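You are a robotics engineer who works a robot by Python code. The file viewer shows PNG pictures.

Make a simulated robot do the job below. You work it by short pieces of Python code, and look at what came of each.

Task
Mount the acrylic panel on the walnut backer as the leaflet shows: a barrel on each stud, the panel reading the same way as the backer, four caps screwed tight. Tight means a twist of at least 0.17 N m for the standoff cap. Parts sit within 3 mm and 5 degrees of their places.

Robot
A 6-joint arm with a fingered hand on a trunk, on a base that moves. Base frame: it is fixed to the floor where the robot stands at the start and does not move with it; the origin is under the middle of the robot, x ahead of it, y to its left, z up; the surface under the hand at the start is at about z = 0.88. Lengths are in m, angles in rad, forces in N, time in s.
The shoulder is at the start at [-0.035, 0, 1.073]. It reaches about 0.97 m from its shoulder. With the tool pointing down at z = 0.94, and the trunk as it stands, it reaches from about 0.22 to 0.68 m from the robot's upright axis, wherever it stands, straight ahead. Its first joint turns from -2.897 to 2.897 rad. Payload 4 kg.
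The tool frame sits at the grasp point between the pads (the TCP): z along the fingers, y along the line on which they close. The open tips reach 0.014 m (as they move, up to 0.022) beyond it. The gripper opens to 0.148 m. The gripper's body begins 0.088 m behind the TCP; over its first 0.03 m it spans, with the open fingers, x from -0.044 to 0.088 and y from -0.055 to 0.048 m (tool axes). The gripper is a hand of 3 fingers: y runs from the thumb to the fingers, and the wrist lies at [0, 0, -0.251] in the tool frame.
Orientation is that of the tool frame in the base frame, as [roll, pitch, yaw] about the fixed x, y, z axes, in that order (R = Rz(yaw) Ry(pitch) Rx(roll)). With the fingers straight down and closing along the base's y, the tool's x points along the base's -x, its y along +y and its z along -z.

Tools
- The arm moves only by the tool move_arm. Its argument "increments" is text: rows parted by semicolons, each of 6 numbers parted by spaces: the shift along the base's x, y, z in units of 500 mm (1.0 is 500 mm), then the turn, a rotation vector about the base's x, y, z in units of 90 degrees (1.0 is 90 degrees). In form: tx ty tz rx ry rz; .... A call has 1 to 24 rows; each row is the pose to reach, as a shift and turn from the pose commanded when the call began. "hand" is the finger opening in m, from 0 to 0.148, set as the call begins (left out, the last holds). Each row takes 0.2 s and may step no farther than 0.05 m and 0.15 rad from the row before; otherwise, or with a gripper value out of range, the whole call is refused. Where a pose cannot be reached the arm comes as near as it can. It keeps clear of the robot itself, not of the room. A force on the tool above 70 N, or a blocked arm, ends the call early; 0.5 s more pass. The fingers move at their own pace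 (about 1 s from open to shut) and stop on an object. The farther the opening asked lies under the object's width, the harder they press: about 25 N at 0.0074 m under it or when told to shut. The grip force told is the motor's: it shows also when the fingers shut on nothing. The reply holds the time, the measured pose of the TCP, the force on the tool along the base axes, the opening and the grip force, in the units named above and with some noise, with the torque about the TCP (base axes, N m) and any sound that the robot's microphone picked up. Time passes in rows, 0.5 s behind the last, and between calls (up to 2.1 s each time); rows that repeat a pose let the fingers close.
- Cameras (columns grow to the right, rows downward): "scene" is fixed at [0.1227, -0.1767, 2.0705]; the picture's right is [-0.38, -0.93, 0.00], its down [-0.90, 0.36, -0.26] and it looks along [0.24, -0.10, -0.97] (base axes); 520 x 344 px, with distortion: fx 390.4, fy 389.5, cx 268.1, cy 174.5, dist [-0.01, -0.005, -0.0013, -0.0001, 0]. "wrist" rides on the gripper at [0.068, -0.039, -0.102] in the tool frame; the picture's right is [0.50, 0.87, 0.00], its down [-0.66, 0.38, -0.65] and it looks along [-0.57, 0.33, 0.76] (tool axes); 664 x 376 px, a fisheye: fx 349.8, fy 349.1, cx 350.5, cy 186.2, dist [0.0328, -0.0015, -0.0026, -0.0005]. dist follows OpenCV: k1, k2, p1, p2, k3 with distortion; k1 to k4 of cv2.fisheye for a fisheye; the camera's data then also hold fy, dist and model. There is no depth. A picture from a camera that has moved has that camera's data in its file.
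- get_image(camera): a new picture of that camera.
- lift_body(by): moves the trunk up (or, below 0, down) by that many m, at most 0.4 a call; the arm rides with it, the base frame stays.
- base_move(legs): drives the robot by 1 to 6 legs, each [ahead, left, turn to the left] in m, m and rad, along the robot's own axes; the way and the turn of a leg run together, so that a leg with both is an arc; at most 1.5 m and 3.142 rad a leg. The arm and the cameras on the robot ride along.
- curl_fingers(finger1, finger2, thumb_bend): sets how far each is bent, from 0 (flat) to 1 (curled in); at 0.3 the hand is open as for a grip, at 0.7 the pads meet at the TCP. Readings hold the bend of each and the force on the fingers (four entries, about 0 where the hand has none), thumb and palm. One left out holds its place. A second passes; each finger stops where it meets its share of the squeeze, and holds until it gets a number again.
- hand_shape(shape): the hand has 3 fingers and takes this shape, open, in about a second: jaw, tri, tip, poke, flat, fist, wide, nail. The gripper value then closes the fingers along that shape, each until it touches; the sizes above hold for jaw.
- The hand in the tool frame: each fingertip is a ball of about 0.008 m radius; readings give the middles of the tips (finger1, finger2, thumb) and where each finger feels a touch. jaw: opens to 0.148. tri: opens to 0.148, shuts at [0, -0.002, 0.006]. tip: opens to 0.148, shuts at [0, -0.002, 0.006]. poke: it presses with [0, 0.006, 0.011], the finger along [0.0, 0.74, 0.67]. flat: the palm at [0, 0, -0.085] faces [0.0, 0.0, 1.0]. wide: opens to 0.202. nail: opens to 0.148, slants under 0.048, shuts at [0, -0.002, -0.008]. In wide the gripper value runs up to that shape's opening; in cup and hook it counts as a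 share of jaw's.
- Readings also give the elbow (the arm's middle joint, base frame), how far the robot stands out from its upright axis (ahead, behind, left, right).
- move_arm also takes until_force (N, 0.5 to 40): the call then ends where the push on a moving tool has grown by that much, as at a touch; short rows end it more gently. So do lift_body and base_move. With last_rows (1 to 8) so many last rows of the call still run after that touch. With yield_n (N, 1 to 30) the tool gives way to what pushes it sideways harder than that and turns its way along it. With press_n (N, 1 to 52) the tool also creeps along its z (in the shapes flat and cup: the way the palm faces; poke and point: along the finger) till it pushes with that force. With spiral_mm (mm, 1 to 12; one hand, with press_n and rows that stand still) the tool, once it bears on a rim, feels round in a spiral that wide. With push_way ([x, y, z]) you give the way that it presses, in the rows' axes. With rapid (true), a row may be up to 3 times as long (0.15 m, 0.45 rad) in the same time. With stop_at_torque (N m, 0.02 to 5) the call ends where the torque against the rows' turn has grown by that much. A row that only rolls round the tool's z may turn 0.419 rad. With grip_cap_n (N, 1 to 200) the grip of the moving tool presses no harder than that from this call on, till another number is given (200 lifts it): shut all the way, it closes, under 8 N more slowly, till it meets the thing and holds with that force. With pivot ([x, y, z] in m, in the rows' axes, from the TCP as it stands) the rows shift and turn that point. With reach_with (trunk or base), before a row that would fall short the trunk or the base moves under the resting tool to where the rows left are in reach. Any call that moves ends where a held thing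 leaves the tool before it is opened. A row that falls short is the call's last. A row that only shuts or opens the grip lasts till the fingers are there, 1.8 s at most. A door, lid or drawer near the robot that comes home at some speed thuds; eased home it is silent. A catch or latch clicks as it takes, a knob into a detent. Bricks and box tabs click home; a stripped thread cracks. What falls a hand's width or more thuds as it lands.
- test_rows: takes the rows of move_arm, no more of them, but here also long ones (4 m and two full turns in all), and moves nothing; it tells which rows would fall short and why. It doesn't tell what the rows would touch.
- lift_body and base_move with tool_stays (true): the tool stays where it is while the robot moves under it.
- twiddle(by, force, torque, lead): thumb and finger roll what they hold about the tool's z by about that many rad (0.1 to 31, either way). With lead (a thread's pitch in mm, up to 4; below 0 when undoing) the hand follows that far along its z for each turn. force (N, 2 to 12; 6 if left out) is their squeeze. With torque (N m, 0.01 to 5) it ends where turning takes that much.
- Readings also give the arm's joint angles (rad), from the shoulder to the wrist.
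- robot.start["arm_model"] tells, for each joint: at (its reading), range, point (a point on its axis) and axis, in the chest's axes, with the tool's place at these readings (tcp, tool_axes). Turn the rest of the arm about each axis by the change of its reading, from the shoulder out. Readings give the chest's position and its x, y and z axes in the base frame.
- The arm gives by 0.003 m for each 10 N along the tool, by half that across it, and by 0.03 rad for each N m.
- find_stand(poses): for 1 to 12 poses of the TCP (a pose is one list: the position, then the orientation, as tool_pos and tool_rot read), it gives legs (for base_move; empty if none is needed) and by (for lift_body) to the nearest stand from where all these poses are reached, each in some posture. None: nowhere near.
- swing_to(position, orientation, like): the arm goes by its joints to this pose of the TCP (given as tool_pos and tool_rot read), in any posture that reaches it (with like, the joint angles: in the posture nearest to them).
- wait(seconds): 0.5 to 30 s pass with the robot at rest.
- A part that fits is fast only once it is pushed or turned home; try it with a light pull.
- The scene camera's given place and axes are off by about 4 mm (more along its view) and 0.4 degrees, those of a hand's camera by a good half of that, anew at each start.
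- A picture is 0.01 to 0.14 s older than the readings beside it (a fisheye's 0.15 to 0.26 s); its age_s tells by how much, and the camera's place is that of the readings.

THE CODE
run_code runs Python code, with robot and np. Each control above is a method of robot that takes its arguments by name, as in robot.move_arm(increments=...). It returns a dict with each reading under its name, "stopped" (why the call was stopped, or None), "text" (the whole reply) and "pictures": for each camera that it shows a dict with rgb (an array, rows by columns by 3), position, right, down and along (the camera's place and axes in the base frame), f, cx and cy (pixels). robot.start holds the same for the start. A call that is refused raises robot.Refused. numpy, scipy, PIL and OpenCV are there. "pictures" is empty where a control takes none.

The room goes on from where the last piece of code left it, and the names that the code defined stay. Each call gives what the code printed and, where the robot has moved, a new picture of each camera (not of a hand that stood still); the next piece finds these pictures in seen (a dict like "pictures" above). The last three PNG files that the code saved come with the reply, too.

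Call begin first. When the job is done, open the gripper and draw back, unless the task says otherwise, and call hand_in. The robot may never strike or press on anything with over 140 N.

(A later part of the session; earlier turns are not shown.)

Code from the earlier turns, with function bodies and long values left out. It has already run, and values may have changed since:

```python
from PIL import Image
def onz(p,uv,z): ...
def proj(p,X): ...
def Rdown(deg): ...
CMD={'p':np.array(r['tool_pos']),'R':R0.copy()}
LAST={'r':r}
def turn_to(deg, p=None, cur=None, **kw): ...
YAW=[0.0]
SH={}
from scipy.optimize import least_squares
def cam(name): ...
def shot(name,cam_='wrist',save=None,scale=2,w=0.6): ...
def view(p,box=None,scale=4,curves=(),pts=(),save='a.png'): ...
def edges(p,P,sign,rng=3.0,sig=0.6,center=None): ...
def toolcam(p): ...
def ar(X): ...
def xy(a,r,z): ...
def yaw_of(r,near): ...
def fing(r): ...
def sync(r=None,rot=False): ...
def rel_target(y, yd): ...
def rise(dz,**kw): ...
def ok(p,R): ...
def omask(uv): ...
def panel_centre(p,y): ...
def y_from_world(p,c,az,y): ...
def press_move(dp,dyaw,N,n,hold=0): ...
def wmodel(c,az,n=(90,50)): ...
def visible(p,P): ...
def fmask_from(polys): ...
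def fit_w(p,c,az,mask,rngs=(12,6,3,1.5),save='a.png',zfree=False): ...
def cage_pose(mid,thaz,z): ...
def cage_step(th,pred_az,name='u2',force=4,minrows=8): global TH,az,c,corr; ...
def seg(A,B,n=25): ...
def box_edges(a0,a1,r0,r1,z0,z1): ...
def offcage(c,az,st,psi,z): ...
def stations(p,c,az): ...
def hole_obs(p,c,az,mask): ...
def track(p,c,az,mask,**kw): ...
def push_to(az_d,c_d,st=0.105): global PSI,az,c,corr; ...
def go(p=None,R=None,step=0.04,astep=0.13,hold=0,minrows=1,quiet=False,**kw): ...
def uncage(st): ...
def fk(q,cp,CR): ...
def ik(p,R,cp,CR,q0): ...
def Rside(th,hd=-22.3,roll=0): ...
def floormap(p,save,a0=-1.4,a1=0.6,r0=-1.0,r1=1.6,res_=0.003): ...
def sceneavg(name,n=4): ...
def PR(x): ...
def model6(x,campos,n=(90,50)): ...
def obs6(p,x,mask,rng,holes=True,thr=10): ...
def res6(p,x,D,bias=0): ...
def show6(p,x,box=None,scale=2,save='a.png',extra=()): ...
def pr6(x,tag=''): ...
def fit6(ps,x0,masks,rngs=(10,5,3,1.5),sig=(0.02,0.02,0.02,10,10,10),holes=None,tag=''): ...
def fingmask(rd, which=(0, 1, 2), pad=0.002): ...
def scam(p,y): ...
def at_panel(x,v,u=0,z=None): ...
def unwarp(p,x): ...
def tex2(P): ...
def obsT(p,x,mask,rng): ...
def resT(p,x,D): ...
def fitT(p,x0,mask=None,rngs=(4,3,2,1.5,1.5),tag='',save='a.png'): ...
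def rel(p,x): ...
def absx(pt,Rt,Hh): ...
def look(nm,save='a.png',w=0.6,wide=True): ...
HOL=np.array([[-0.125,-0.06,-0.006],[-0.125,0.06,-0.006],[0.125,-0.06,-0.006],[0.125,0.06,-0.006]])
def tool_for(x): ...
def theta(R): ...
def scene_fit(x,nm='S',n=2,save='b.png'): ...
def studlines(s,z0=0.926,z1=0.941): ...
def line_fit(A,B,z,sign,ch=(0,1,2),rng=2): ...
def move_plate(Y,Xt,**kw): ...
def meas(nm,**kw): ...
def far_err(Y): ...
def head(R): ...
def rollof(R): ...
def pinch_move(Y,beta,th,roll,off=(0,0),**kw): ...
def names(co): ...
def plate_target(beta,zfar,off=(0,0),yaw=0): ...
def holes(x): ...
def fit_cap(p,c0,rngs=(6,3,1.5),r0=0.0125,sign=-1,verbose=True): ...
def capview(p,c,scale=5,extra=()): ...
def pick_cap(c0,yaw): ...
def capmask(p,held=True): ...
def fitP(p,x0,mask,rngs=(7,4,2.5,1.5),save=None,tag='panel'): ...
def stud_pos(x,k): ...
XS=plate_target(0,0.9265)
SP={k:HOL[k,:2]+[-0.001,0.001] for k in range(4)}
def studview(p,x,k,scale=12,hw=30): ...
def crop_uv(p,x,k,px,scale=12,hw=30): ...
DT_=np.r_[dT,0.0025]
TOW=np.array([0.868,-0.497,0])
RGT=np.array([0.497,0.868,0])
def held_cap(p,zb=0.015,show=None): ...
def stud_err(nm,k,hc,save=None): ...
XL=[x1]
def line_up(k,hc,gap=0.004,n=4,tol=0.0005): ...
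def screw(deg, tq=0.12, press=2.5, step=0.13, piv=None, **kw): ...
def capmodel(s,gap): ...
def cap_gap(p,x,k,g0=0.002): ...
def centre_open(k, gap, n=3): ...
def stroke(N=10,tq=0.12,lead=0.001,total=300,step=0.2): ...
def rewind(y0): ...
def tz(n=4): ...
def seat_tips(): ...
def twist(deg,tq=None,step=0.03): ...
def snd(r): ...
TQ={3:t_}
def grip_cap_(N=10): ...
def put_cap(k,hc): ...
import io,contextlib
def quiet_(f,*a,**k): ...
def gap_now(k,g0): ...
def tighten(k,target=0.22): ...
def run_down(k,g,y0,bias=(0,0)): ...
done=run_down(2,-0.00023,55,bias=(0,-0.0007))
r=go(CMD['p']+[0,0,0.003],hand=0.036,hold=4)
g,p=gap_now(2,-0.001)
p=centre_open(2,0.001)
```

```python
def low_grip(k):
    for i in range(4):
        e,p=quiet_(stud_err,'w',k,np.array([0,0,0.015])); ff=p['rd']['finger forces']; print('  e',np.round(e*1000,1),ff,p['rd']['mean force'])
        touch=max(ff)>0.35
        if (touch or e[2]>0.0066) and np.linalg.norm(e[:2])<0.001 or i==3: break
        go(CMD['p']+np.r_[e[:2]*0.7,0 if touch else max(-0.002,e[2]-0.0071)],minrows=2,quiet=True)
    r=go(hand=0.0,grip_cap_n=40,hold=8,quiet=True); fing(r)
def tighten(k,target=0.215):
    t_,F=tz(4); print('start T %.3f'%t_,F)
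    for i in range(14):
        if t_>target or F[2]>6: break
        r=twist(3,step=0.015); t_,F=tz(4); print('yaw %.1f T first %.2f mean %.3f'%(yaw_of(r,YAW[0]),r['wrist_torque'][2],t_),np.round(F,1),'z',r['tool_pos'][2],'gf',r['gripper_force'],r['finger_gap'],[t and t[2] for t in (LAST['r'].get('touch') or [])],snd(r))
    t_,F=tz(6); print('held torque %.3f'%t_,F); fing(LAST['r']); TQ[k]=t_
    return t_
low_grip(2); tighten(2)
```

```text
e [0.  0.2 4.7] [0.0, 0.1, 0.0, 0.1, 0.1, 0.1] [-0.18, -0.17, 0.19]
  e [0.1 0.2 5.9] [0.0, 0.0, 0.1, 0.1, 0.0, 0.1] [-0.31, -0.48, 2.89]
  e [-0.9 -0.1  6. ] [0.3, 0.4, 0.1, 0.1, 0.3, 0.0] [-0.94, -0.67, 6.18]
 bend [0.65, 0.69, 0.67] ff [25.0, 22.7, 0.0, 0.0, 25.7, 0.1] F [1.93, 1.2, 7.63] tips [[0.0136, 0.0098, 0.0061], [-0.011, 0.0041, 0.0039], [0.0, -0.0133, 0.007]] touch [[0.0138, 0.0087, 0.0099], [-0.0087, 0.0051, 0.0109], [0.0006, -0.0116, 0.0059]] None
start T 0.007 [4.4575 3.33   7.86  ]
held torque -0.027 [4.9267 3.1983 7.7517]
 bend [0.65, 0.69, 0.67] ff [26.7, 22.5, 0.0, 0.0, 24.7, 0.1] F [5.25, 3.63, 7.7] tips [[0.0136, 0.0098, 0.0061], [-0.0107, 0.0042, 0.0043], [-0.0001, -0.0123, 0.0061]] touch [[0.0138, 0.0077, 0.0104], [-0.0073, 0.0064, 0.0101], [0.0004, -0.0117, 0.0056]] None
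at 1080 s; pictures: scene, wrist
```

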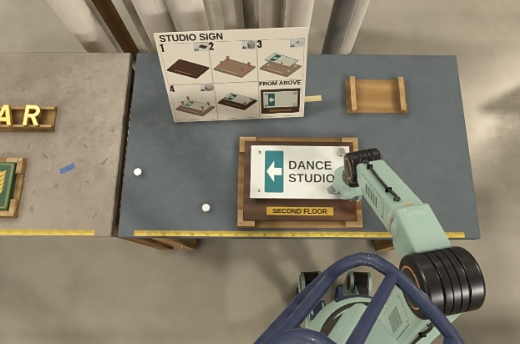

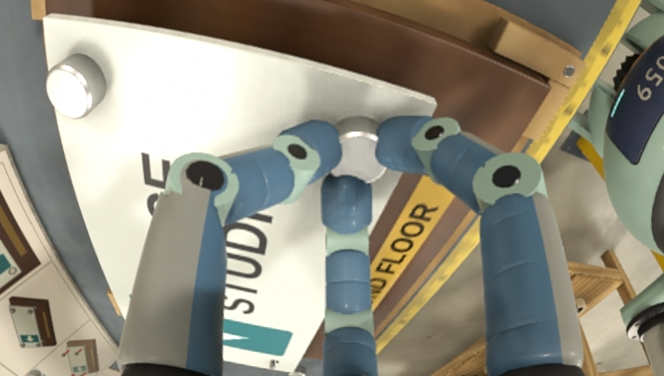

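```python
print(LAST['r']['text']); print(CMD['p'],SH['w']['rd']['tool_pos'],SH['w']['rd']['fingertips'])
p=shot('z1'); e,p=stud_err('z1',2,np.array([0,0,0.015]))
Image.fromarray(np.hstack([view(toolcam(SH[n]),(270,90,435,230),5,save=None) for n in('w','z1')])).save('b.png')
r=go(CMD['p']+[0,0,0.004],hand=0.036,hold=4); fing(r)
e,p=stud_err('w',2,np.array([0,0,0.015])); cap_gap(p,XL[0],2,-0.001)
```

```text
t: 1079.5
tool_pos: [0.2826, -0.4845, 0.9476]
tool_rot: [-3.14, 0.005, -2.183]
wrist_force: [5.9, 3.0, 6.3]
mean force: [5.25, 3.63, 7.7]
wrist_torque: [0.09, 0.11, -0.02]
finger_gap: 0.0123
gripper_force: 25.0
shape: tip
bend: [0.65, 0.69, 0.67]
finger forces: [26.7, 22.5, 0.0, 0.0, 24.7, 0.1]
fingertips: [[0.0136, 0.0098, 0.0061], [-0.0107, 0.0042, 0.0043], [-0.0001, -0.0123, 0.0061]]
touch: [[0.0138, 0.0077, 0.0104], [-0.0073, 0.0064, 0.0101], [0.0004, -0.0117, 0.0056]]
joint angles: [-0.175, 0.096, 0.0, 2.122, -0.037, 0.752, -2.716]
elbow: [0.0174, -0.4343, 1.4244]
trunk travel left (down, up): [-0.225, 0.092]
robot x, y, heading: [-0.0805, -0.4079, -0.384]
stands out: [0.418, 0.302, 0.356, 0.26]
chest position: [-0.1342, -0.3849, 1.0774]
chest axes: [[0.9129, -0.3718, -0.1686], [0.3771, 0.9262, -0.0004], [0.1563, -0.0632, 0.9857]]
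[ 0.2819 -0.4862  0.9444] [0.2819, -0.4848, 0.9471] [[0.0226, 0.0129, 0.006], [-0.0225, 0.0125, 0.0068], [-0.0004, -0.0266, 0.0057]]
z1 pt [ 0.2832 -0.4841  0.9477] tp [ 0.2827 -0.4845  0.9477] pt-cmd [1.3 2.1 3.3] rot err [ 0.16 -0.29 -0.13] F [4.83, 3.18, 7.73]
z1 pt [ 0.2832 -0.4841  0.9477] tp [ 0.2827 -0.4845  0.9477] pt-cmd [1.2 2.1 3.3] rot err [ 0.19 -0.3  -0.2 ] F [5.12, 3.26, 7.85]
panel a,r [0.502  0.2245] z 0.9346 far-up 0.09 roll(right-down) 0.15 yaw -0.19
    pts [70, 20, 50, 20, 269] rms 0.29
  stud tip - cap bottom [-2.6 -1.4  5.3]
t1082 pos [0.2816, -0.4852, 0.9512] yaw 55.0 z [ 0.006 -0.001 -1.   ] F [0.86, 0.59, -0.35] T [-0.03, -0.01, 0.0] gap 0.0377 gf 0.1 q7 -2.717 stop: None []
 bend [0.6, 0.6, 0.6] ff [0.0, 0.1, 0.1, 0.0, 0.0, 0.0] F [0.86, 0.59, -0.35] tips [[0.0236, 0.0127, 0.0063], [-0.0236, 0.0131, 0.0049], [-0.0003, -0.0259, 0.0062]] touch None None
w pt [ 0.2818 -0.4848  0.9498] tp [ 0.2817 -0.4852  0.9512] pt-cmd [-0.1  1.4  1.4] rot err [-0.05 -0.34  0.  ] F [0.23, -0.13, 0.06]
panel a,r [0.5026 0.2237] z 0.9345 far-up 0.11 roll(right-down) 0.03 yaw -0.22
    pts [56, 48, 50, 23, 407] rms 0.27
  stud tip - cap bottom [-0.4 -0.1  3.4]
  gap -1.11 side 0.17 med 0.38
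at 1083 s; pictures: scene, wrist, b.png
```

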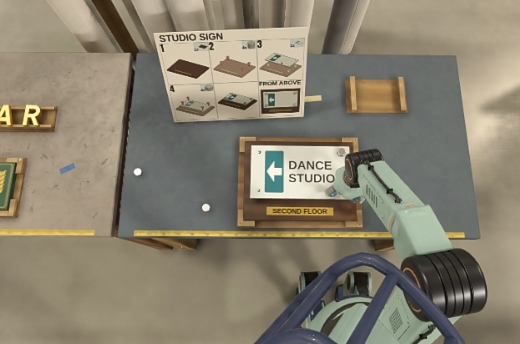

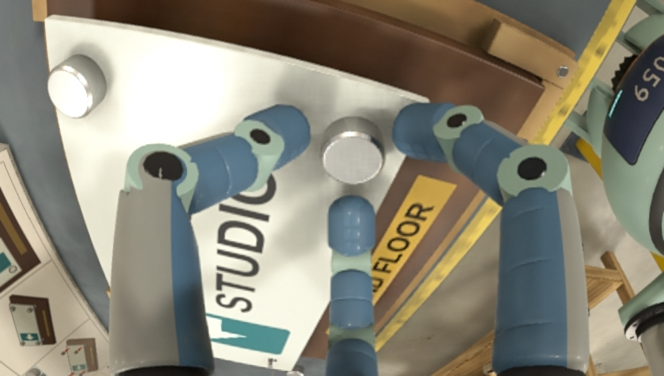

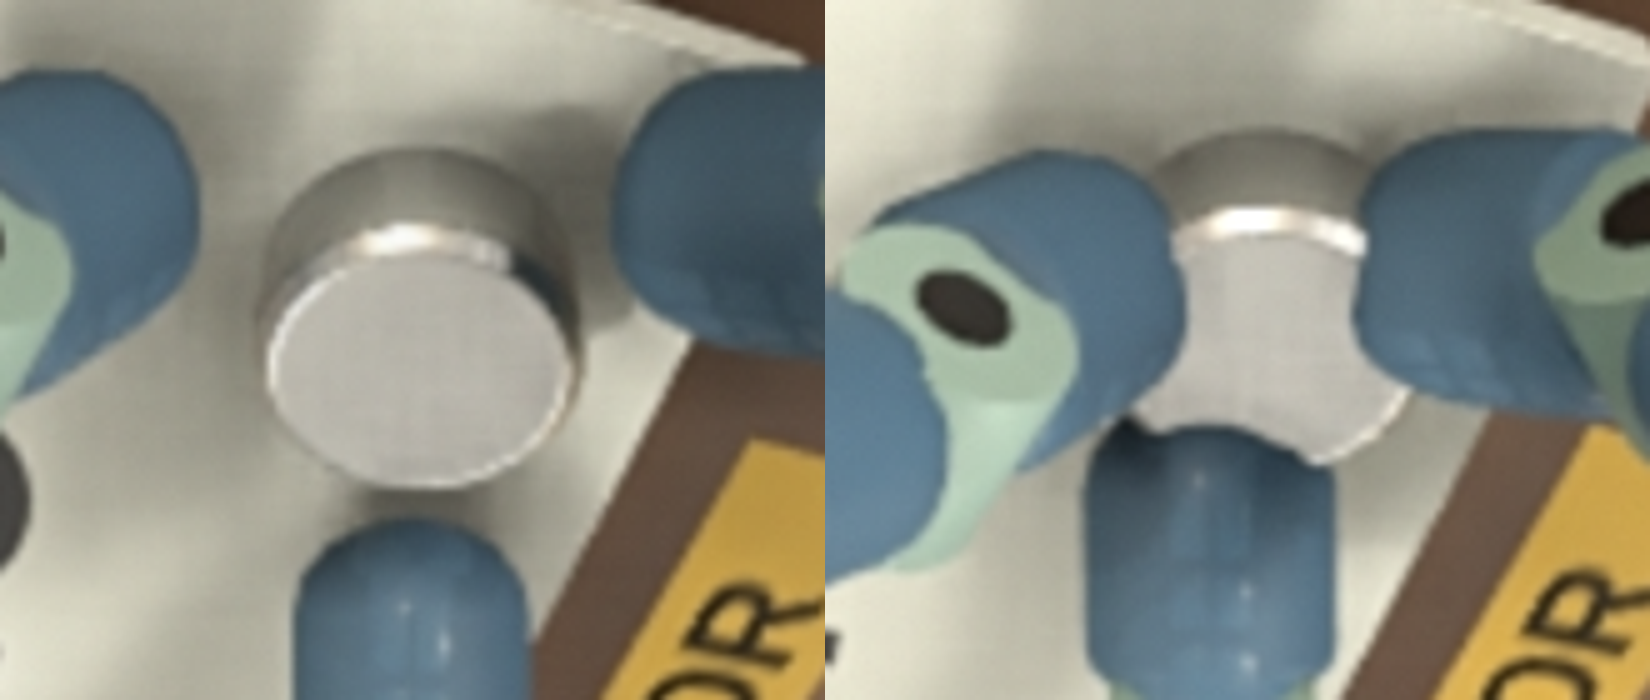

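```python
def low_grip(k,ez=0.0058):
    for i in range(7):
        e,p=quiet_(stud_err,'w',k,np.array([0,0,0.015])); Fz=p['rd']['mean force'][2]; print('  e',np.round(e*1000,1),p['rd']['mean force'],p['rd']['tool_pos'][2])
        zok=(0.5<Fz<1.6) or (Fz<=0.5 and e[2]>ez-0.0002)
        if zok and np.linalg.norm(e[:2])<0.0009: break
        dz=0 if zok else (Fz-0.6)*0.0003 if Fz>=1.6 else np.clip((e[2]-ez)*0.8,-0.0015,-0.0004)
        go(CMD['p']+np.r_[e[:2]*0.6,dz],minrows=2,quiet=True)
    r=go(hand=0.0,grip_cap_n=7,hold=7,quiet=True); fing(r)
    r=go(hand=0.0,grip_cap_n=15,hold=3,quiet=True)
    r=go(hand=0.0,grip_cap_n=40,hold=5,quiet=True); fing(r); print(r['finger_gap'],r['tool_pos'])
    return r['finger_gap']>0.0188
def tighten(k,target=0.20):
    t_,F=tz(4); print('start T %.3f'%t_,F)
    for i in range(20):
        if t_>target or F[2]>5 or LAST['r']['finger_gap']<0.0188: break
        r=twist(2,step=0.012); t_,F=tz(5); print('yaw %.1f T first %.2f mean %.3f'%(yaw_of(r,YAW[0]),r['wrist_torque'][2],t_),np.round(F,1),'z',r['tool_pos'][2],'gf',r['gripper_force'],r['finger_gap'],[t and t[2] for t in (LAST['r'].get('touch') or [])],snd(r))
    t_,F=tz(8); print('held torque %.3f'%t_,F); fing(LAST['r']); TQ[k]=t_
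    return t_
if low_grip(2): tighten(2)
```

```text
e [-0.5 -0.1  3.5] [0.44, -0.06, 0.28] 0.9512
  e [-0.3  0.4  5. ] [0.13, 0.12, 0.23] 0.9487
  e [0.4 0.6 6. ] [-0.87, -0.1, 2.68] 0.9479
  e [-0.1  0.3  5.7] [0.38, -0.07, 0.63] 0.9491
 bend [0.66, 0.66, 0.64] ff [4.3, 2.9, 0.0, 0.0, 4.4, 0.1] F [-0.09, -0.23, 0.34] tips [[0.0143, 0.0095, 0.0064], [-0.014, 0.008, 0.0046], [-0.0003, -0.0169, 0.0057]] touch [[0.0104, 0.0066, 0.0054], [-0.0096, 0.0061, 0.0063], [0.0003, -0.0136, 0.005]] None
 bend [0.66, 0.67, 0.65] ff [15.2, 13.1, 0.1, 0.0, 16.0, 0.1] F [0.03, -0.49, -0.02] tips [[0.013, 0.0076, 0.0051], [-0.0121, 0.0082, 0.004], [0.0002, -0.0162, 0.005]] touch [[0.0112, 0.0078, 0.0061], [-0.0095, 0.0062, 0.0051], [0.0001, -0.0133, 0.0052]] None
0.0194 [0.2811, -0.4857, 0.9489]
start T -0.013 [ 0.015  -0.7375  0.06  ]
yaw 53.1 T first 0.05 mean 0.020 [-1.9  0.2  0. ] z 0.949 gf 18.3 0.0194 [0.0081, 0.0056, 0.0046] []
yaw 51.1 T first 0.04 mean 0.078 [-0.3 -0.8  0.2] z 0.949 gf 24.8 0.0196 [0.008, 0.0049, 0.0055] []
yaw 48.8 T first 0.07 mean 0.108 [-0.3 -1.4  0.3] z 0.9491 gf 24.9 0.0191 [0.0078, 0.0049, 0.0054] []
yaw 47.2 T first 0.11 mean 0.144 [-1.4 -3.4 -2.5] z 0.9487 gf 25.6 0.0191 [0.0064, 0.0057, 0.0052] []
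yaw 45.4 T first 0.16 mean 0.160 [-3.  -2.7  0.3] z 0.9487 gf 25.0 0.0189 [0.0081, 0.0069, 0.0054] []
yaw 43.3 T first 0.18 mean 0.170 [-2.7 -2.5  0.2] z 0.9487 gf 25.3 0.019 [0.0081, 0.006, 0.0049] []
yaw 41.5 T first 0.19 mean 0.172 [-1.4 -2.8 -0.1] z 0.9487 gf 25.3 0.0188 [0.0082, 0.0067, 0.006] []
held torque 0.159 [-1.2687 -2.7588 -0.02  ]
 bend [0.67, 0.67, 0.65] ff [23.3, 21.5, 0.0, 0.1, 22.1, 0.1] F [-1.59, -2.84, 0.05] tips [[0.013, 0.0076, 0.0051], [-0.0121, 0.0074, 0.0056], [0.0002, -0.0156, 0.0053]] touch [[0.0103, 0.0073, 0.008], [-0.0095, 0.0071, 0.0054], [-0.0009, -0.0121, 0.0065]] None
at 1121 s; pictures: scene, wrist
```

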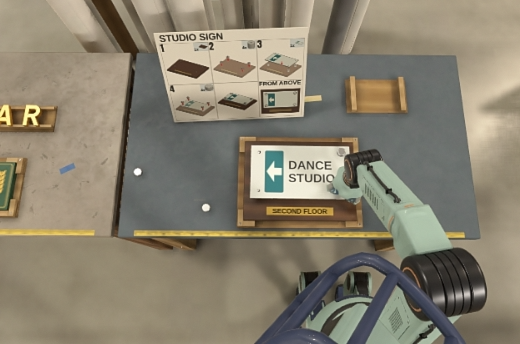

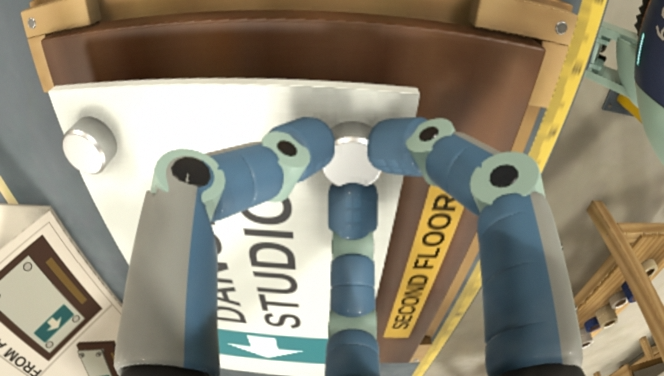

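```python
go(CMD['p']+[-0.0003,-0.0006,-0.0004],minrows=2,quiet=True); t_,F=tz(4); print(t_,F)
for i in range(8):
    r=twist(3,step=0.02); t_,F=tz(4); print('yaw %.1f T first %.2f mean %.3f'%(yaw_of(r,YAW[0]),r['wrist_torque'][2],t_),np.round(F,1),'z',r['tool_pos'][2],'gf',r['gripper_force'],r['finger_gap'],[t and t[2] for t in (LAST['r'].get('touch') or [])],snd(r))
    if t_>0.21 or F[2]>5 or LAST['r']['finger_gap']<0.0175: break
fing(LAST['r'])
```

```text
0.15250000000000002 [-1.2925 -2.6775 -0.035 ]
yaw 38.1 T first 0.18 mean 0.165 [-1.3 -3.   0.1] z 0.9488 gf 25.3 0.0188 [0.0077, 0.005, 0.0058] []
yaw 35.4 T first 0.16 mean 0.167 [-0.5 -0.3  0.1] z 0.9487 gf 25.0 0.0187 [0.008, 0.0059, 0.0046] []
yaw 32.0 T first 0.16 mean 0.198 [-1.1 -2.3  2.6] z 0.9486 gf 25.0 0.0187 [0.0076, 0.0053, 0.0053] []
yaw 29.2 T first 0.21 mean 0.185 [-1.9 -2.   3.1] z 0.9485 gf 25.0 0.019 [0.0073, 0.0051, 0.0052] []
yaw 26.4 T first 0.21 mean 0.188 [ 0.1 -0.4  2.9] z 0.9483 gf 25.2 0.019 [0.0077, 0.0047, 0.0046] []
yaw 23.4 T first 0.20 mean 0.178 [-0.3 -2.8  0.4] z 0.9478 gf 25.2 0.0183 [0.0067, 0.0044, 0.0047] []
yaw 20.1 T first 0.23 mean 0.188 [-0.7 -3.4  0. ] z 0.9478 gf 24.6 0.0183 [0.0068, 0.005, 0.0034] []
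yaw 17.3 T first 0.23 mean 0.222 [ 0.1 -1.3  0.2] z 0.9478 gf 25.0 0.0183 [0.0063, 0.0051, 0.005] []
 bend [0.67, 0.67, 0.65] ff [23.3, 21.8, 0.0, 0.0, 20.1, 0.1] F [0.1, -1.39, 0.15] tips [[0.0135, 0.0079, 0.005], [-0.0123, 0.0074, 0.0045], [-0.0002, -0.0155, 0.0054]] touch [[0.0122, 0.0074, 0.0063], [-0.0089, 0.0077, 0.0051], [0.0, -0.0126, 0.005]] None
at 1150 s; pictures: scene, wrist
```

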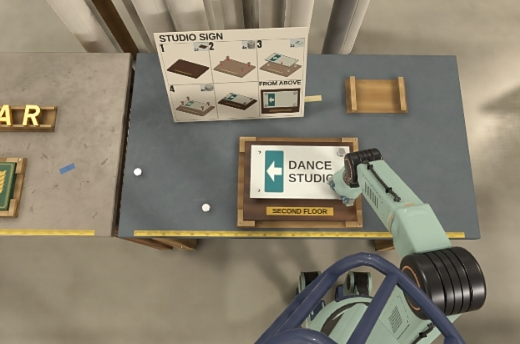

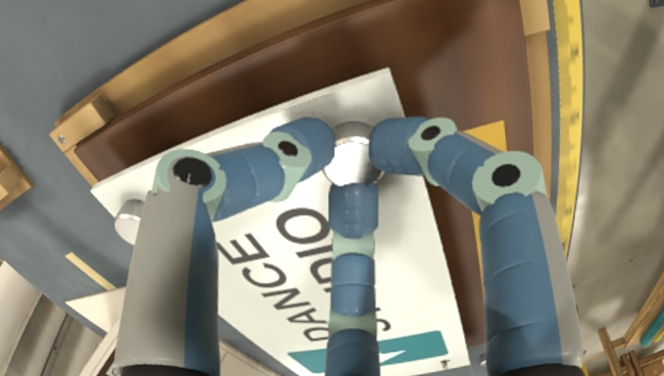

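```python
for i in range(3):
    t_,F=tz(6); print('mean %.3f'%t_,np.round(F,1),LAST['r']['finger_gap'])
    if t_>0.218 or F[2]>5: break
    r=twist(4,step=0.02); print(r['wrist_torque'],snd(r))
t_,F=tz(8); print('held torque %.3f'%t_,F); TQ[2]=t_
go(hand=0.036,hold=4,quiet=True); print('open',tz(6))
go(CMD['p']+[0,0,0.002],quiet=True); turn_to(55,astep=0.3,quiet=True)
g,p=gap_now(2,-0.001)
Image.fromarray(np.hstack([view(p,(300,105,405,205),8,save=None),view(p,(300,105,405,205),8,capmodel(stud_pos(XL[0],2),-0.0),save=None)])).save('b.png')
go(np.r_[CMD['p'][:2],1.04],step=0.015,quiet=True)
turn_to(-60,xy(0.50,0.40,1.06),quiet=True)
r=robot.base_move(legs=[[0,0.40,0]]); print(r['stopped'])
r=robot.wait(seconds=1.5); LAST['r']=r; sync(r,True); YAW[0]=yaw_of(r,-60)
print(ar(np.r_[r['robot x, y, heading'][:2],0]),r['robot x, y, heading'],ar(CMD['p']),YAW)
```

```text
mean 0.192 [-0.1 -1.5  0.1] 0.0183
[0.0, 0.11, 0.26] []
mean 0.075 [2.7 1.8 1.5] 0.0186
[0.06, 0.11, -0.01] []
mean -0.017 [3.3 5.7 2.6] 0.019
[0.0, 0.05, 0.09] []
held torque 0.087 [4.8587 5.0987 3.1025]
open (np.float64(-0.006666666666666667), array([-0.0767,  0.1567, -0.0433]))
  gap -1.20 side 0.31 med 0.29
None
[0.087  0.0174] [0.0742, -0.0487, -0.39] [0.5017 0.009 ] [np.float64(-60.13722925863178)]
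at 1185 s; pictures: scene, wrist, b.png
```

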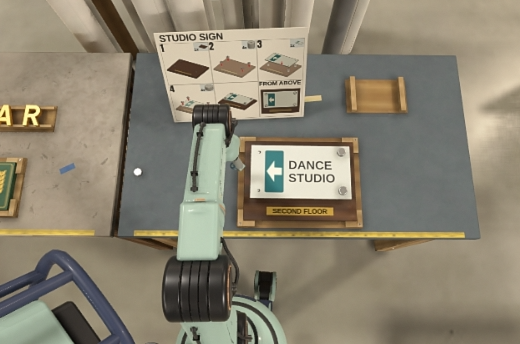

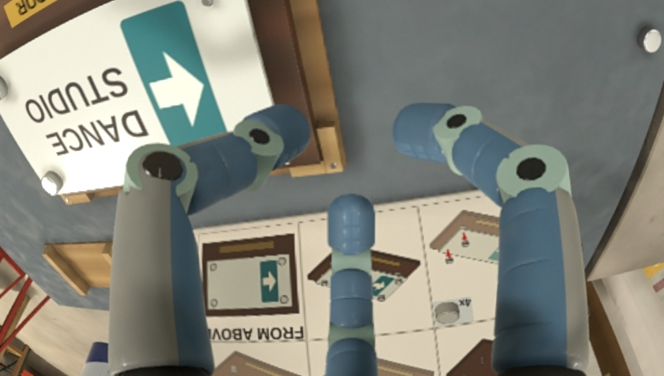

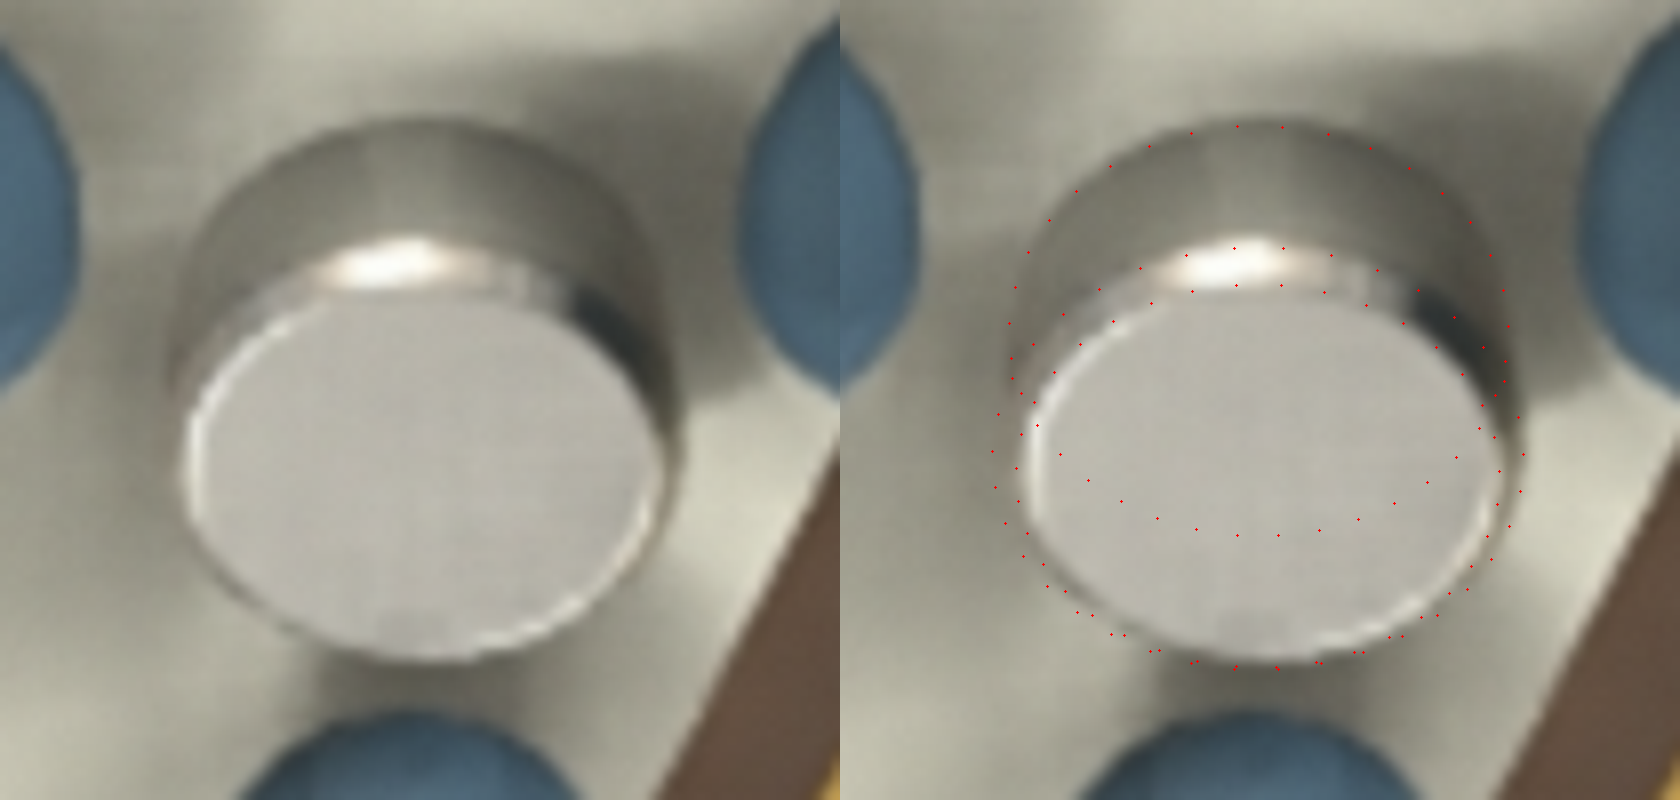

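```python
STD=set('t tool_pos tool_rot wrist_force wrist_torque finger_gap gripper_force shape bend fingertips touch elbow stopped text pictures'.split())|{'mean force','finger forces','joint angles','trunk travel left (down, up)','robot x, y, heading','stands out','chest position','chest axes',"joints allow a turn about the tool's z of"}
def extra(r): return {k:v for k,v in r.items() if k not in STD}
def tz(n=4):
    rs_=[robot.wait(seconds=0.5) for i in range(n)]; LAST['r']=rs_[-1]
    for r in rs_:
        if extra(r) or snd(r): print('  !!',extra(r),snd(r))
    return np.mean([r['wrist_torque'][2] for r in rs_]),np.mean([r['mean force'] for r in rs_],0)
print(list(LAST['r'].keys()))
C2=np.array([0.3937,-0.0912,0.891])
turn_to(-100,np.r_[C2[:2],1.0],quiet=True)
p,c1=pick_cap(C2,-100)
Image.fromarray(np.hstack([capview(cam('p2'),c1),capview(p,c1)])).save('b.png')
```

```text
['stopped', 'text', 't', 'tool_pos', 'tool_rot', 'wrist_force', 'mean force', 'wrist_torque', 'finger_gap', 'gripper_force', 'shape', 'bend', 'finger forces', 'fingertips', 'joint angles', 'elbow', 'trunk travel left (down, up)', 'robot x, y, heading', 'stands out', 'chest position', 'chest axes', 'pictures']
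t1188 pos [0.3926, -0.0926, 0.9442] yaw -100.0 z [-0.001 -0.001 -1.   ] F [0.5, 0.5, -0.7] T [-0.04, 0.0, 0.0] gap 0.0429 gf 0.1 q7 0.077 stop: None []
p1 pt [ 0.3922 -0.0921  0.9448] tp [ 0.3923 -0.0925  0.9446] pt-cmd [-1.5 -0.9 -0.2] rot err [-0.04 -0.04  0.01] F [0.02, 0.05, 0.37]
  cap [ 0.393  -0.0907  0.0123] pts 48 med 0.30
p2 pt [ 0.3929 -0.0899  0.9114] tp [ 0.3924 -0.0906  0.9113] pt-cmd [-1.5 -0.2 -1.6] rot err [-0.01 -0.02 -0.01] F [-0.05, -0.03, 0.19]
  cap [ 0.3938 -0.0898  0.0125] pts 48 med 0.21
  e [0.8 0.1]
t1193 pos [0.396, -0.0911, 0.8946] yaw -100.0 z [ 0.002  0.001 -1.   ] F [0.2, 0.1, -0.8] T [0.01, 0.02, 0.0] gap 0.0438 gf 0.1 q7 0.091 stop: stopped in row 11: the force on the tool changed by as much as was asked; the commanded pose now lies on the row's line, as far along as the tool got []
 bend [0.59, 0.59, 0.58] ff [0.3, 0.1, 0.0, 0.0, 0.0, 0.0] F [0.2, 0.1, -0.8] tips [[0.0251, 0.0149, 0.0059], [-0.0255, 0.0139, 0.0059], [0.0001, -0.0285, 0.0057]] touch None stopped in row 11: the force on the tool changed by as much as was asked; the commanded pose now lies on the row's line, as far along as the tool got
p3 pt [ 0.3943 -0.0909  0.8941] tp [ 0.3949 -0.0913  0.8938] pt-cmd [-1.7  0.2 -0.5] rot err [ 0.07 -0.05  0.02] F [0.35, -0.34, 0.09]
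  cap [ 0.3942 -0.091   0.0126] pts 48 med 0.19
  e [-0.2 -0.  -4.1]
 bend [0.59, 0.59, 0.58] ff [0.2, 0.1, 0.0, 0.0, 0.0, 0.1] F [0.35, -0.34, 0.09] tips [[0.0251, 0.0149, 0.0059], [-0.0255, 0.0139, 0.0059], [0.0001, -0.0285, 0.0057]] touch None None
at 1194 s; pictures: scene, wrist, b.png
```

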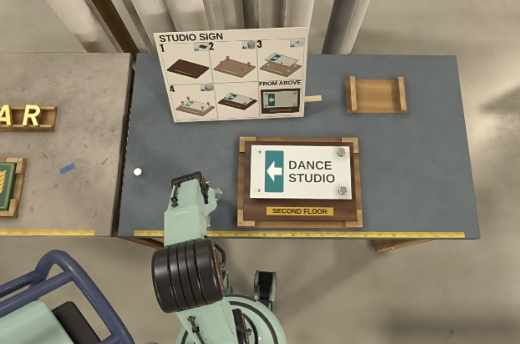

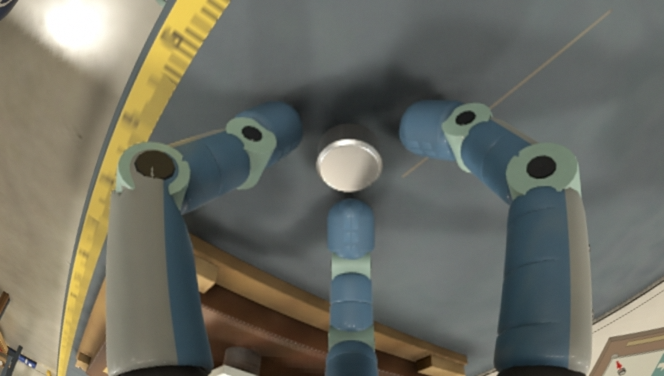

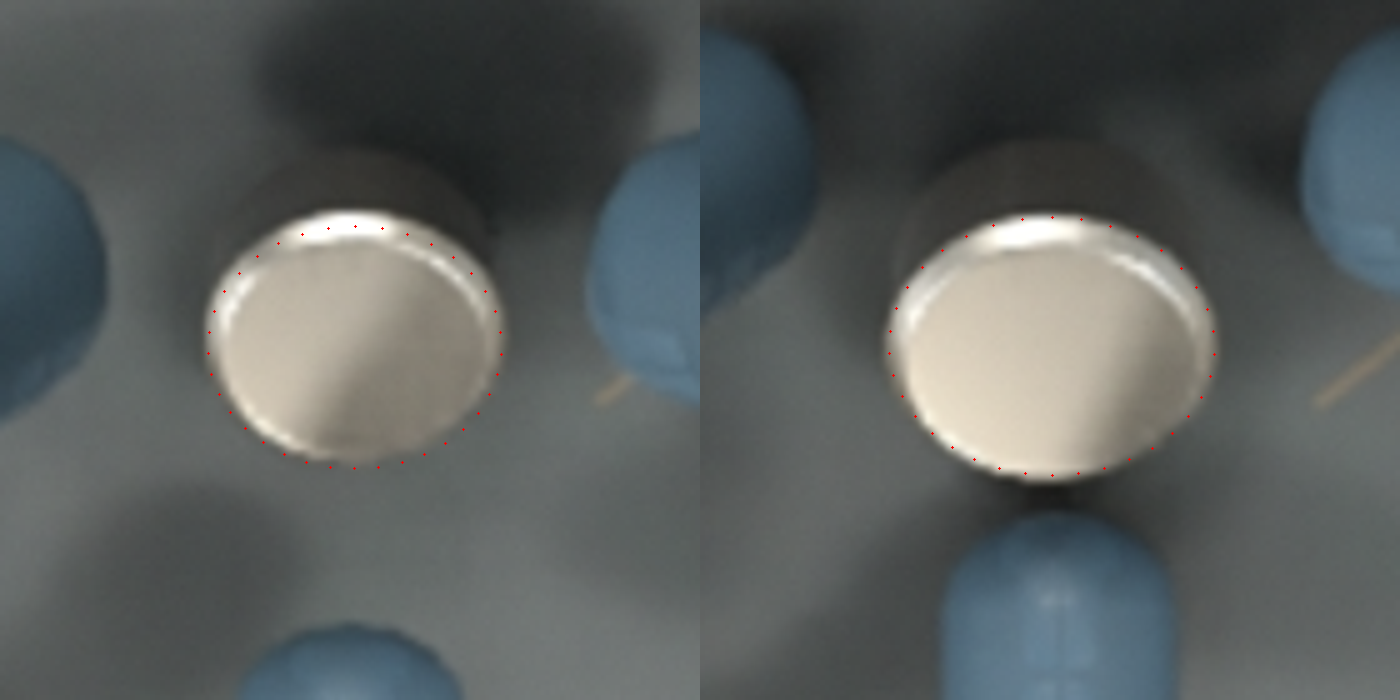

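```python
grip_cap_()
def survey(k,y1,y0):
    P_=np.r_[stud_pos(XS,k)[:2],1.0]; turn_to(y1,P_,step=0.03,quiet=True)
    go(np.r_[P_[:2],0.987],quiet=True)
    p0=shot('q0'); x0=fitP(p0,XS+[0,0,0.002,0,0,0.3],capmask(p0),rngs=(10,6,4,2.5,1.5))
    mid=(y1+y0)/2; assert ok(CMD['p'],Rdown(mid)); turn_to(mid,quiet=True); assert ok(CMD['p'],Rdown(y0)); turn_to(y0,quiet=True)
    p=shot('q1'); x1=fitP(p,x0,capmask(p),rngs=(12,7,4,2.5,1.5),save='a.png'); XL[0]=x1
    Image.fromarray(np.vstack([studview(p0,x0,k),studview(p,x1,k)])).save('b.png')
    for pp,xx in((p0,x0),(p,x1)): print('stud, corrected',stud_pos(xx,k)+pp['Rt']@DT_)
    return p0,x0,p,x1,held_cap(p,show='c.png')
p0,x0,p,x1,hc=survey(0,-130,35)
```

```text
bend [0.65, 0.65, 0.64] ff [9.6, 10.3, 0.0, 0.0, 10.8, 0.0] F [-0.84, -0.05, 5.23] tips [[0.0155, 0.0099, 0.0058], [-0.0166, 0.009, 0.0049], [0.0001, -0.0169, 0.0053]] touch [[0.0112, 0.0071, 0.0053], [-0.0115, 0.0067, 0.0065], [0.0, -0.013, 0.0074]] None
 bend [0.65, 0.65, 0.64] ff [8.5, 8.6, 0.0, 0.0, 8.6, 0.0] F [-0.4, -0.2, -0.3] tips [[0.0155, 0.0099, 0.0058], [-0.0148, 0.0088, 0.0064], [0.0001, -0.0169, 0.0053]] touch [[0.0108, 0.0052, 0.0057], [-0.0102, 0.0072, 0.0055], [-0.0002, -0.0123, 0.0052]] None
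q0 pt [ 0.3738 -0.2543  0.9865] tp [ 0.374  -0.2555  0.9865] pt-cmd [-2.9  0.6 -0.5] rot err [0.06 0.21 0.11] F [0.5, -0.02, -0.38]
panel a,r [0.5021 0.2213] z 0.9349 far-up -0.32 roll(right-down) -0.13 yaw -0.29
    pts [53, 76, 19, 50, 429] rms 0.31
q1 pt [ 0.375  -0.2524  0.9871] tp [ 0.3744 -0.2517  0.988 ] pt-cmd [-1.7  2.5  0.1] rot err [ 0.03  0.12 -0.18] F [-0.28, 0.26, -0.53]
panel a,r [0.5027 0.2237] z 0.9352 far-up -0.06 roll(right-down) 0.07 yaw -0.22
    pts [29, 17, 0, 12, 153] rms 0.43
stud, corrected [ 0.3758 -0.2566  0.9324]
stud, corrected [ 0.3781 -0.2544  0.9329]
  cap in hand (camera) [ 0.01 -1.16] true [-0.95 -1.02 15.  ]
at 1208 s; pictures: scene, wrist, a.png, b.png, c.png
```

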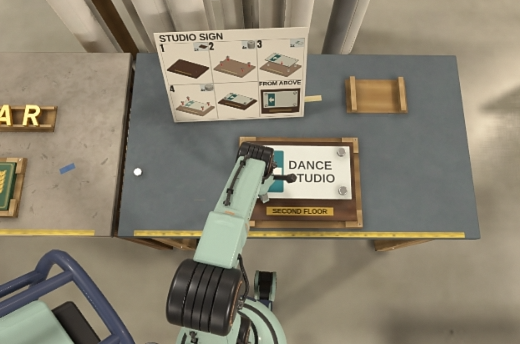

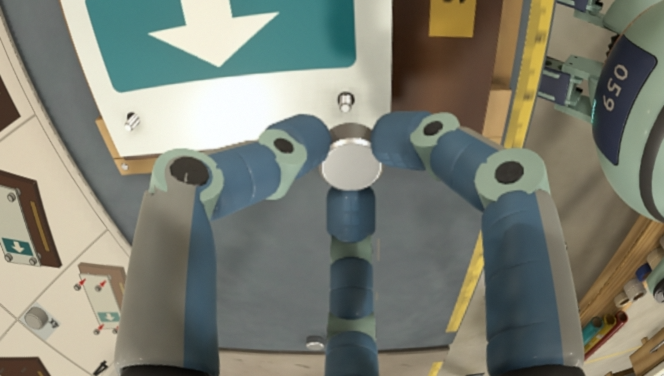

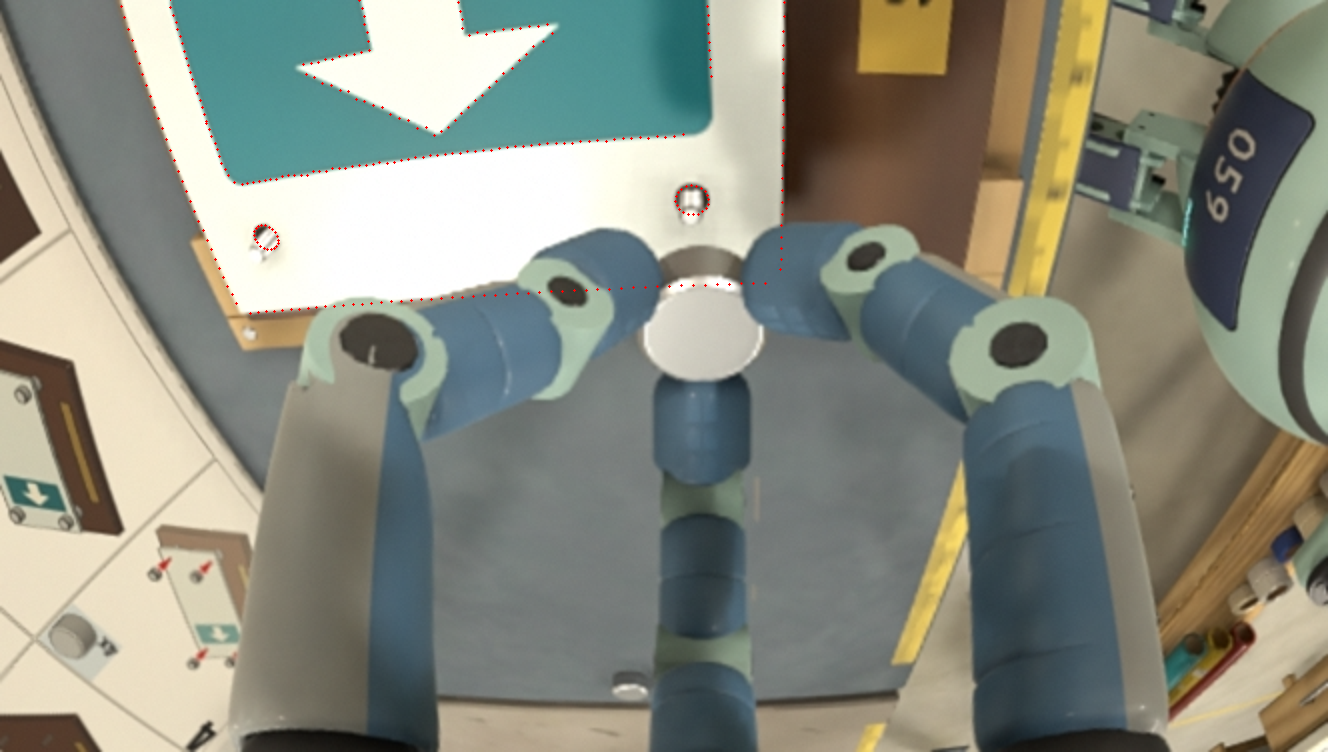

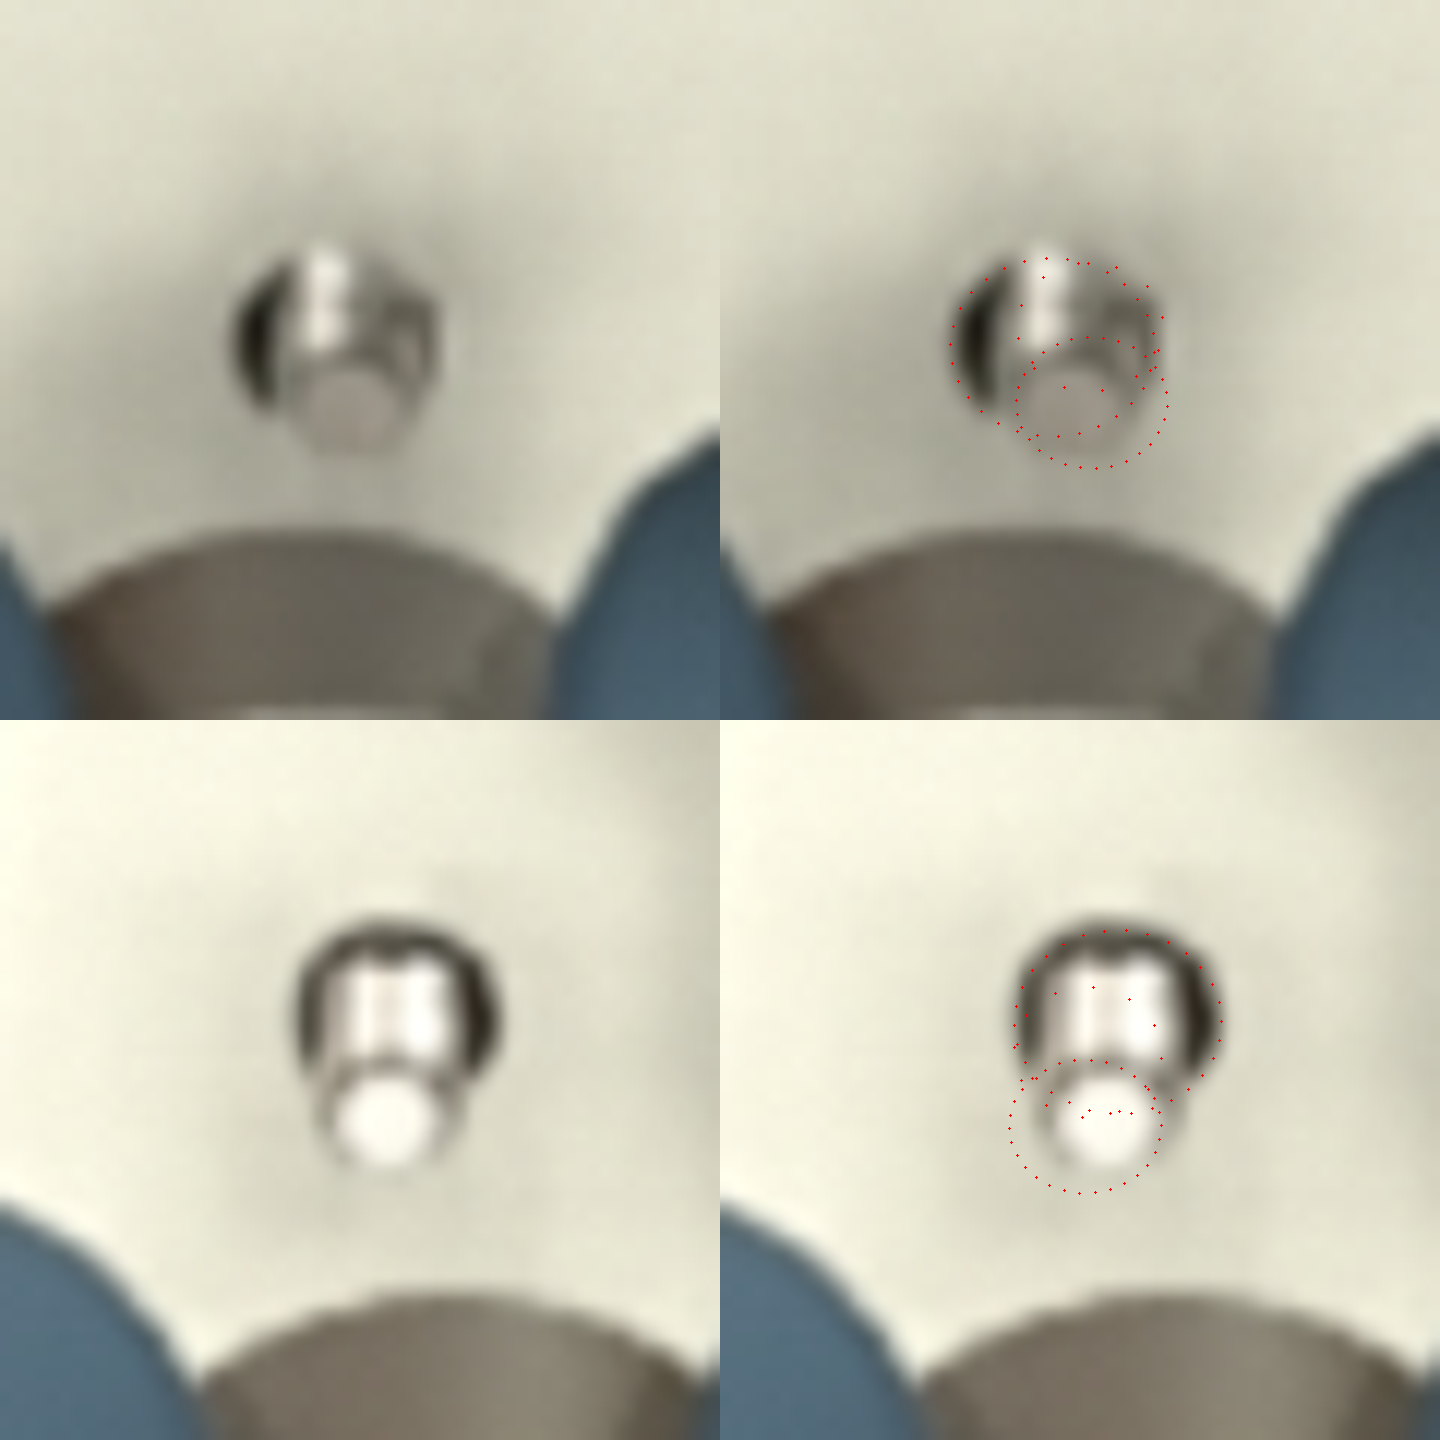

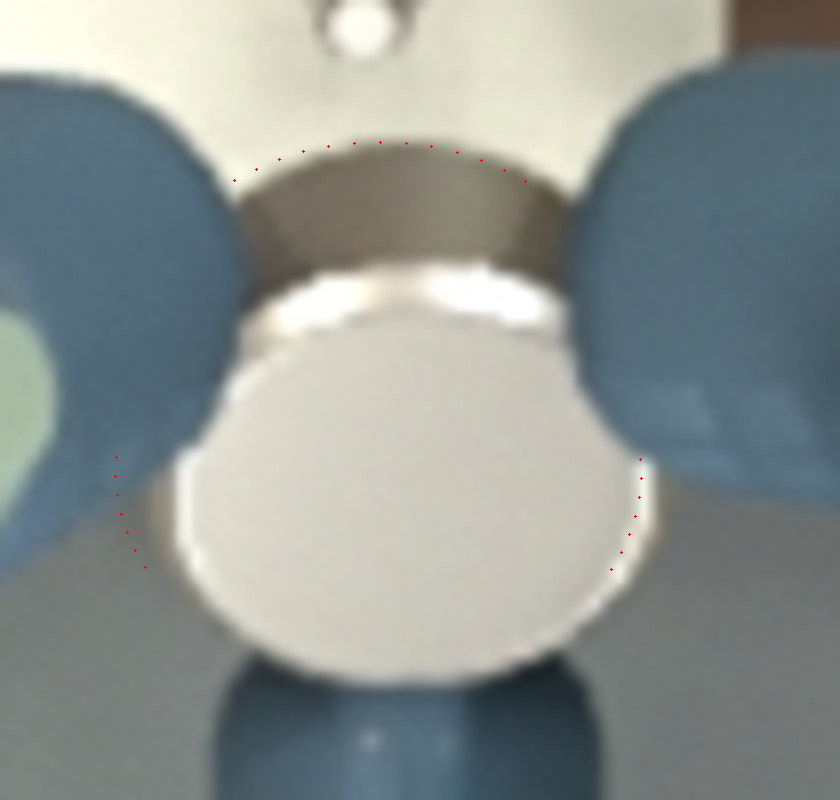

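```python
def set_stud(k,views):
    out=[]
    for pp,xx,px in views:
        uv=crop_uv(pp,xx,k,px); hz=(xx[:3]+PR(xx)@(HOL[k]*[1,1,0]))[2]
        out.append((PR(xx).T@(onz(pp,uv,hz+0.0062)-xx[:3]))[:2])
    print(np.round((np.array(out)-HOL[k,:2])*1000,2)); SP[k]=np.mean(out,0)
def held_cap(p,zb=0.015,show=None):
    q=toolcam(p); y=np.array([0.0,0.0005]); a0=np.arctan2(TOW[1],TOW[0])
    def arcs(y):
        return [np.c_[y[0]+r_*np.cos(a0+t),y[1]+r_*np.sin(a0+t),np.full(len(t),z)] for t,z,r_ in((np.linspace(-0.6,0.6,13),zb,0.0126),(np.linspace(1.6,2.2,7),zb-0.0118,0.0113),(np.linspace(-2.2,-1.6,7),zb-0.0118,0.0113))]
    for rng in(5,3,1.5):
        c=proj(q,[y[0],y[1],zb-0.005]); E=[edges(q,A,s,rng,center=c) for A,s in zip(arcs(y),(1,-1,-1))]
        y=least_squares(lambda y:np.concatenate([((proj(q,A)-e[0])*e[1]).sum(1)*(e[2]>4) for A,e in zip(arcs(y),E)]),y,x_scale=1e-3,loss='soft_l1',f_scale=0.3).x
    if show: Image.fromarray(view(q,(300,105,405,205),8,arcs(y),save=None)).save(show)
    t=np.r_[y,zb]-0.0009*TOW-0.00036*RGT; print('  cap in hand (camera)',np.round(y*1000,2),'true',np.round(t*1000,2)); return t
set_stud(0,[(p0,x0,(352,410)),(p,x1,(388,402))])
hc=held_cap(p,show='b.png'); assert abs((hc-np.array([-0.00095,-0.00102,0.015]))@RGT-0.0017)<0.0006
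e=put_cap(0,hc)
```

```text
[[-0.64  0.63]
 [-1.3   0.38]]
  cap in hand (camera) [0.66 0.25] true [-0.3   0.38 15.  ]
l pt [ 0.375  -0.2524  0.9871] tp [ 0.3744 -0.2517  0.988 ] pt-cmd [-1.7  2.5  0.1] rot err [ 0.03  0.12 -0.19] F [-0.33, -0.25, -0.37]
panel a,r [0.5027 0.2237] z 0.9351 far-up -0.01 roll(right-down) 0.12 yaw -0.20
    pts [29, 17, 0, 12, 154] rms 0.42
  stud tip - cap bottom [  2.3  -2.5 -32.8]
l pt [ 0.377  -0.2548  0.9573] tp [ 0.3766 -0.255   0.9569] pt-cmd [-2.   2.6  0.1] rot err [ 0.07  0.14 -0.17] F [0.07, 0.11, -0.39]
panel a,r [0.5022 0.2243] z 0.9348 far-up 0.04 roll(right-down) 0.20 yaw -0.24
    pts [32, 13, 0, 12, 169] rms 0.46
  stud tip - cap bottom [-0.4 -0.4 -3.2]
l pt [ 0.3768 -0.2565  0.9566] tp [ 0.3765 -0.2568  0.9569] pt-cmd [-1.9  1.3 -0.5] rot err [ 0.03  0.19 -0.19] F [0.17, 0.29, -0.59]
panel a,r [0.5017 0.2249] z 0.9343 far-up 0.04 roll(right-down) 0.19 yaw -0.25
    pts [32, 14, 0, 12, 172] rms 0.47
  stud tip - cap bottom [-0.9  0.8 -3.1]
l pt [ 0.3775 -0.2559  0.9567] tp [ 0.3772 -0.256   0.9576] pt-cmd [-0.6  1.3 -0.4] rot err [ 0.1   0.15 -0.2 ] F [0.29, -0.04, -0.58]
panel a,r [0.503  0.2241] z 0.9344 far-up 0.04 roll(right-down) 0.25 yaw -0.28
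    pts [33, 14, 0, 13, 172] rms 0.45
  stud tip - cap bottom [ 0.   0.5 -3. ]
t1216 pos [0.3759, -0.2565, 0.9512] yaw 34.9 z [-0.004  0.    -1.   ] F [0.4, -0.3, 1.1] T [0.0, 0.0, 0.03] gap 0.0205 gf 9.8 q7 -2.808 stop: stopped in row 9: the force on the tool changed by as much as was asked; the commanded pose now lies on the row's line, as far along as the tool got []
d1 pt [ 0.3756 -0.2558  0.951 ] tp [ 0.3759 -0.2564  0.9512] pt-cmd [-0.3  0.7 -0.2] rot err [ 0.05  0.21 -0.2 ] F [0.41, 0.38, 1.4]
panel a,r [0.502  0.2246] z 0.9343 far-up 0.00 roll(right-down) 0.18 yaw -0.26
    pts [33, 14, 0, 14, 180] rms 0.46
  stud tip - cap bottom [0.8 0.3 2.5]
 bend [0.65, 0.65, 0.65] ff [9.2, 9.1, 0.0, 0.0, 9.2, 0.1] F [0.41, 0.38, 1.4] tips [[0.0151, 0.0088, 0.0055], [-0.016, 0.0076, 0.0052], [-0.0006, -0.0174, 0.0059]] touch [[0.0112, 0.0056, 0.0065], [-0.0118, 0.0064, 0.0051], [0.0007, -0.0124, 0.006]] None
at 1216 s; pictures: scene, wrist, b.png, a.png, c.png
```

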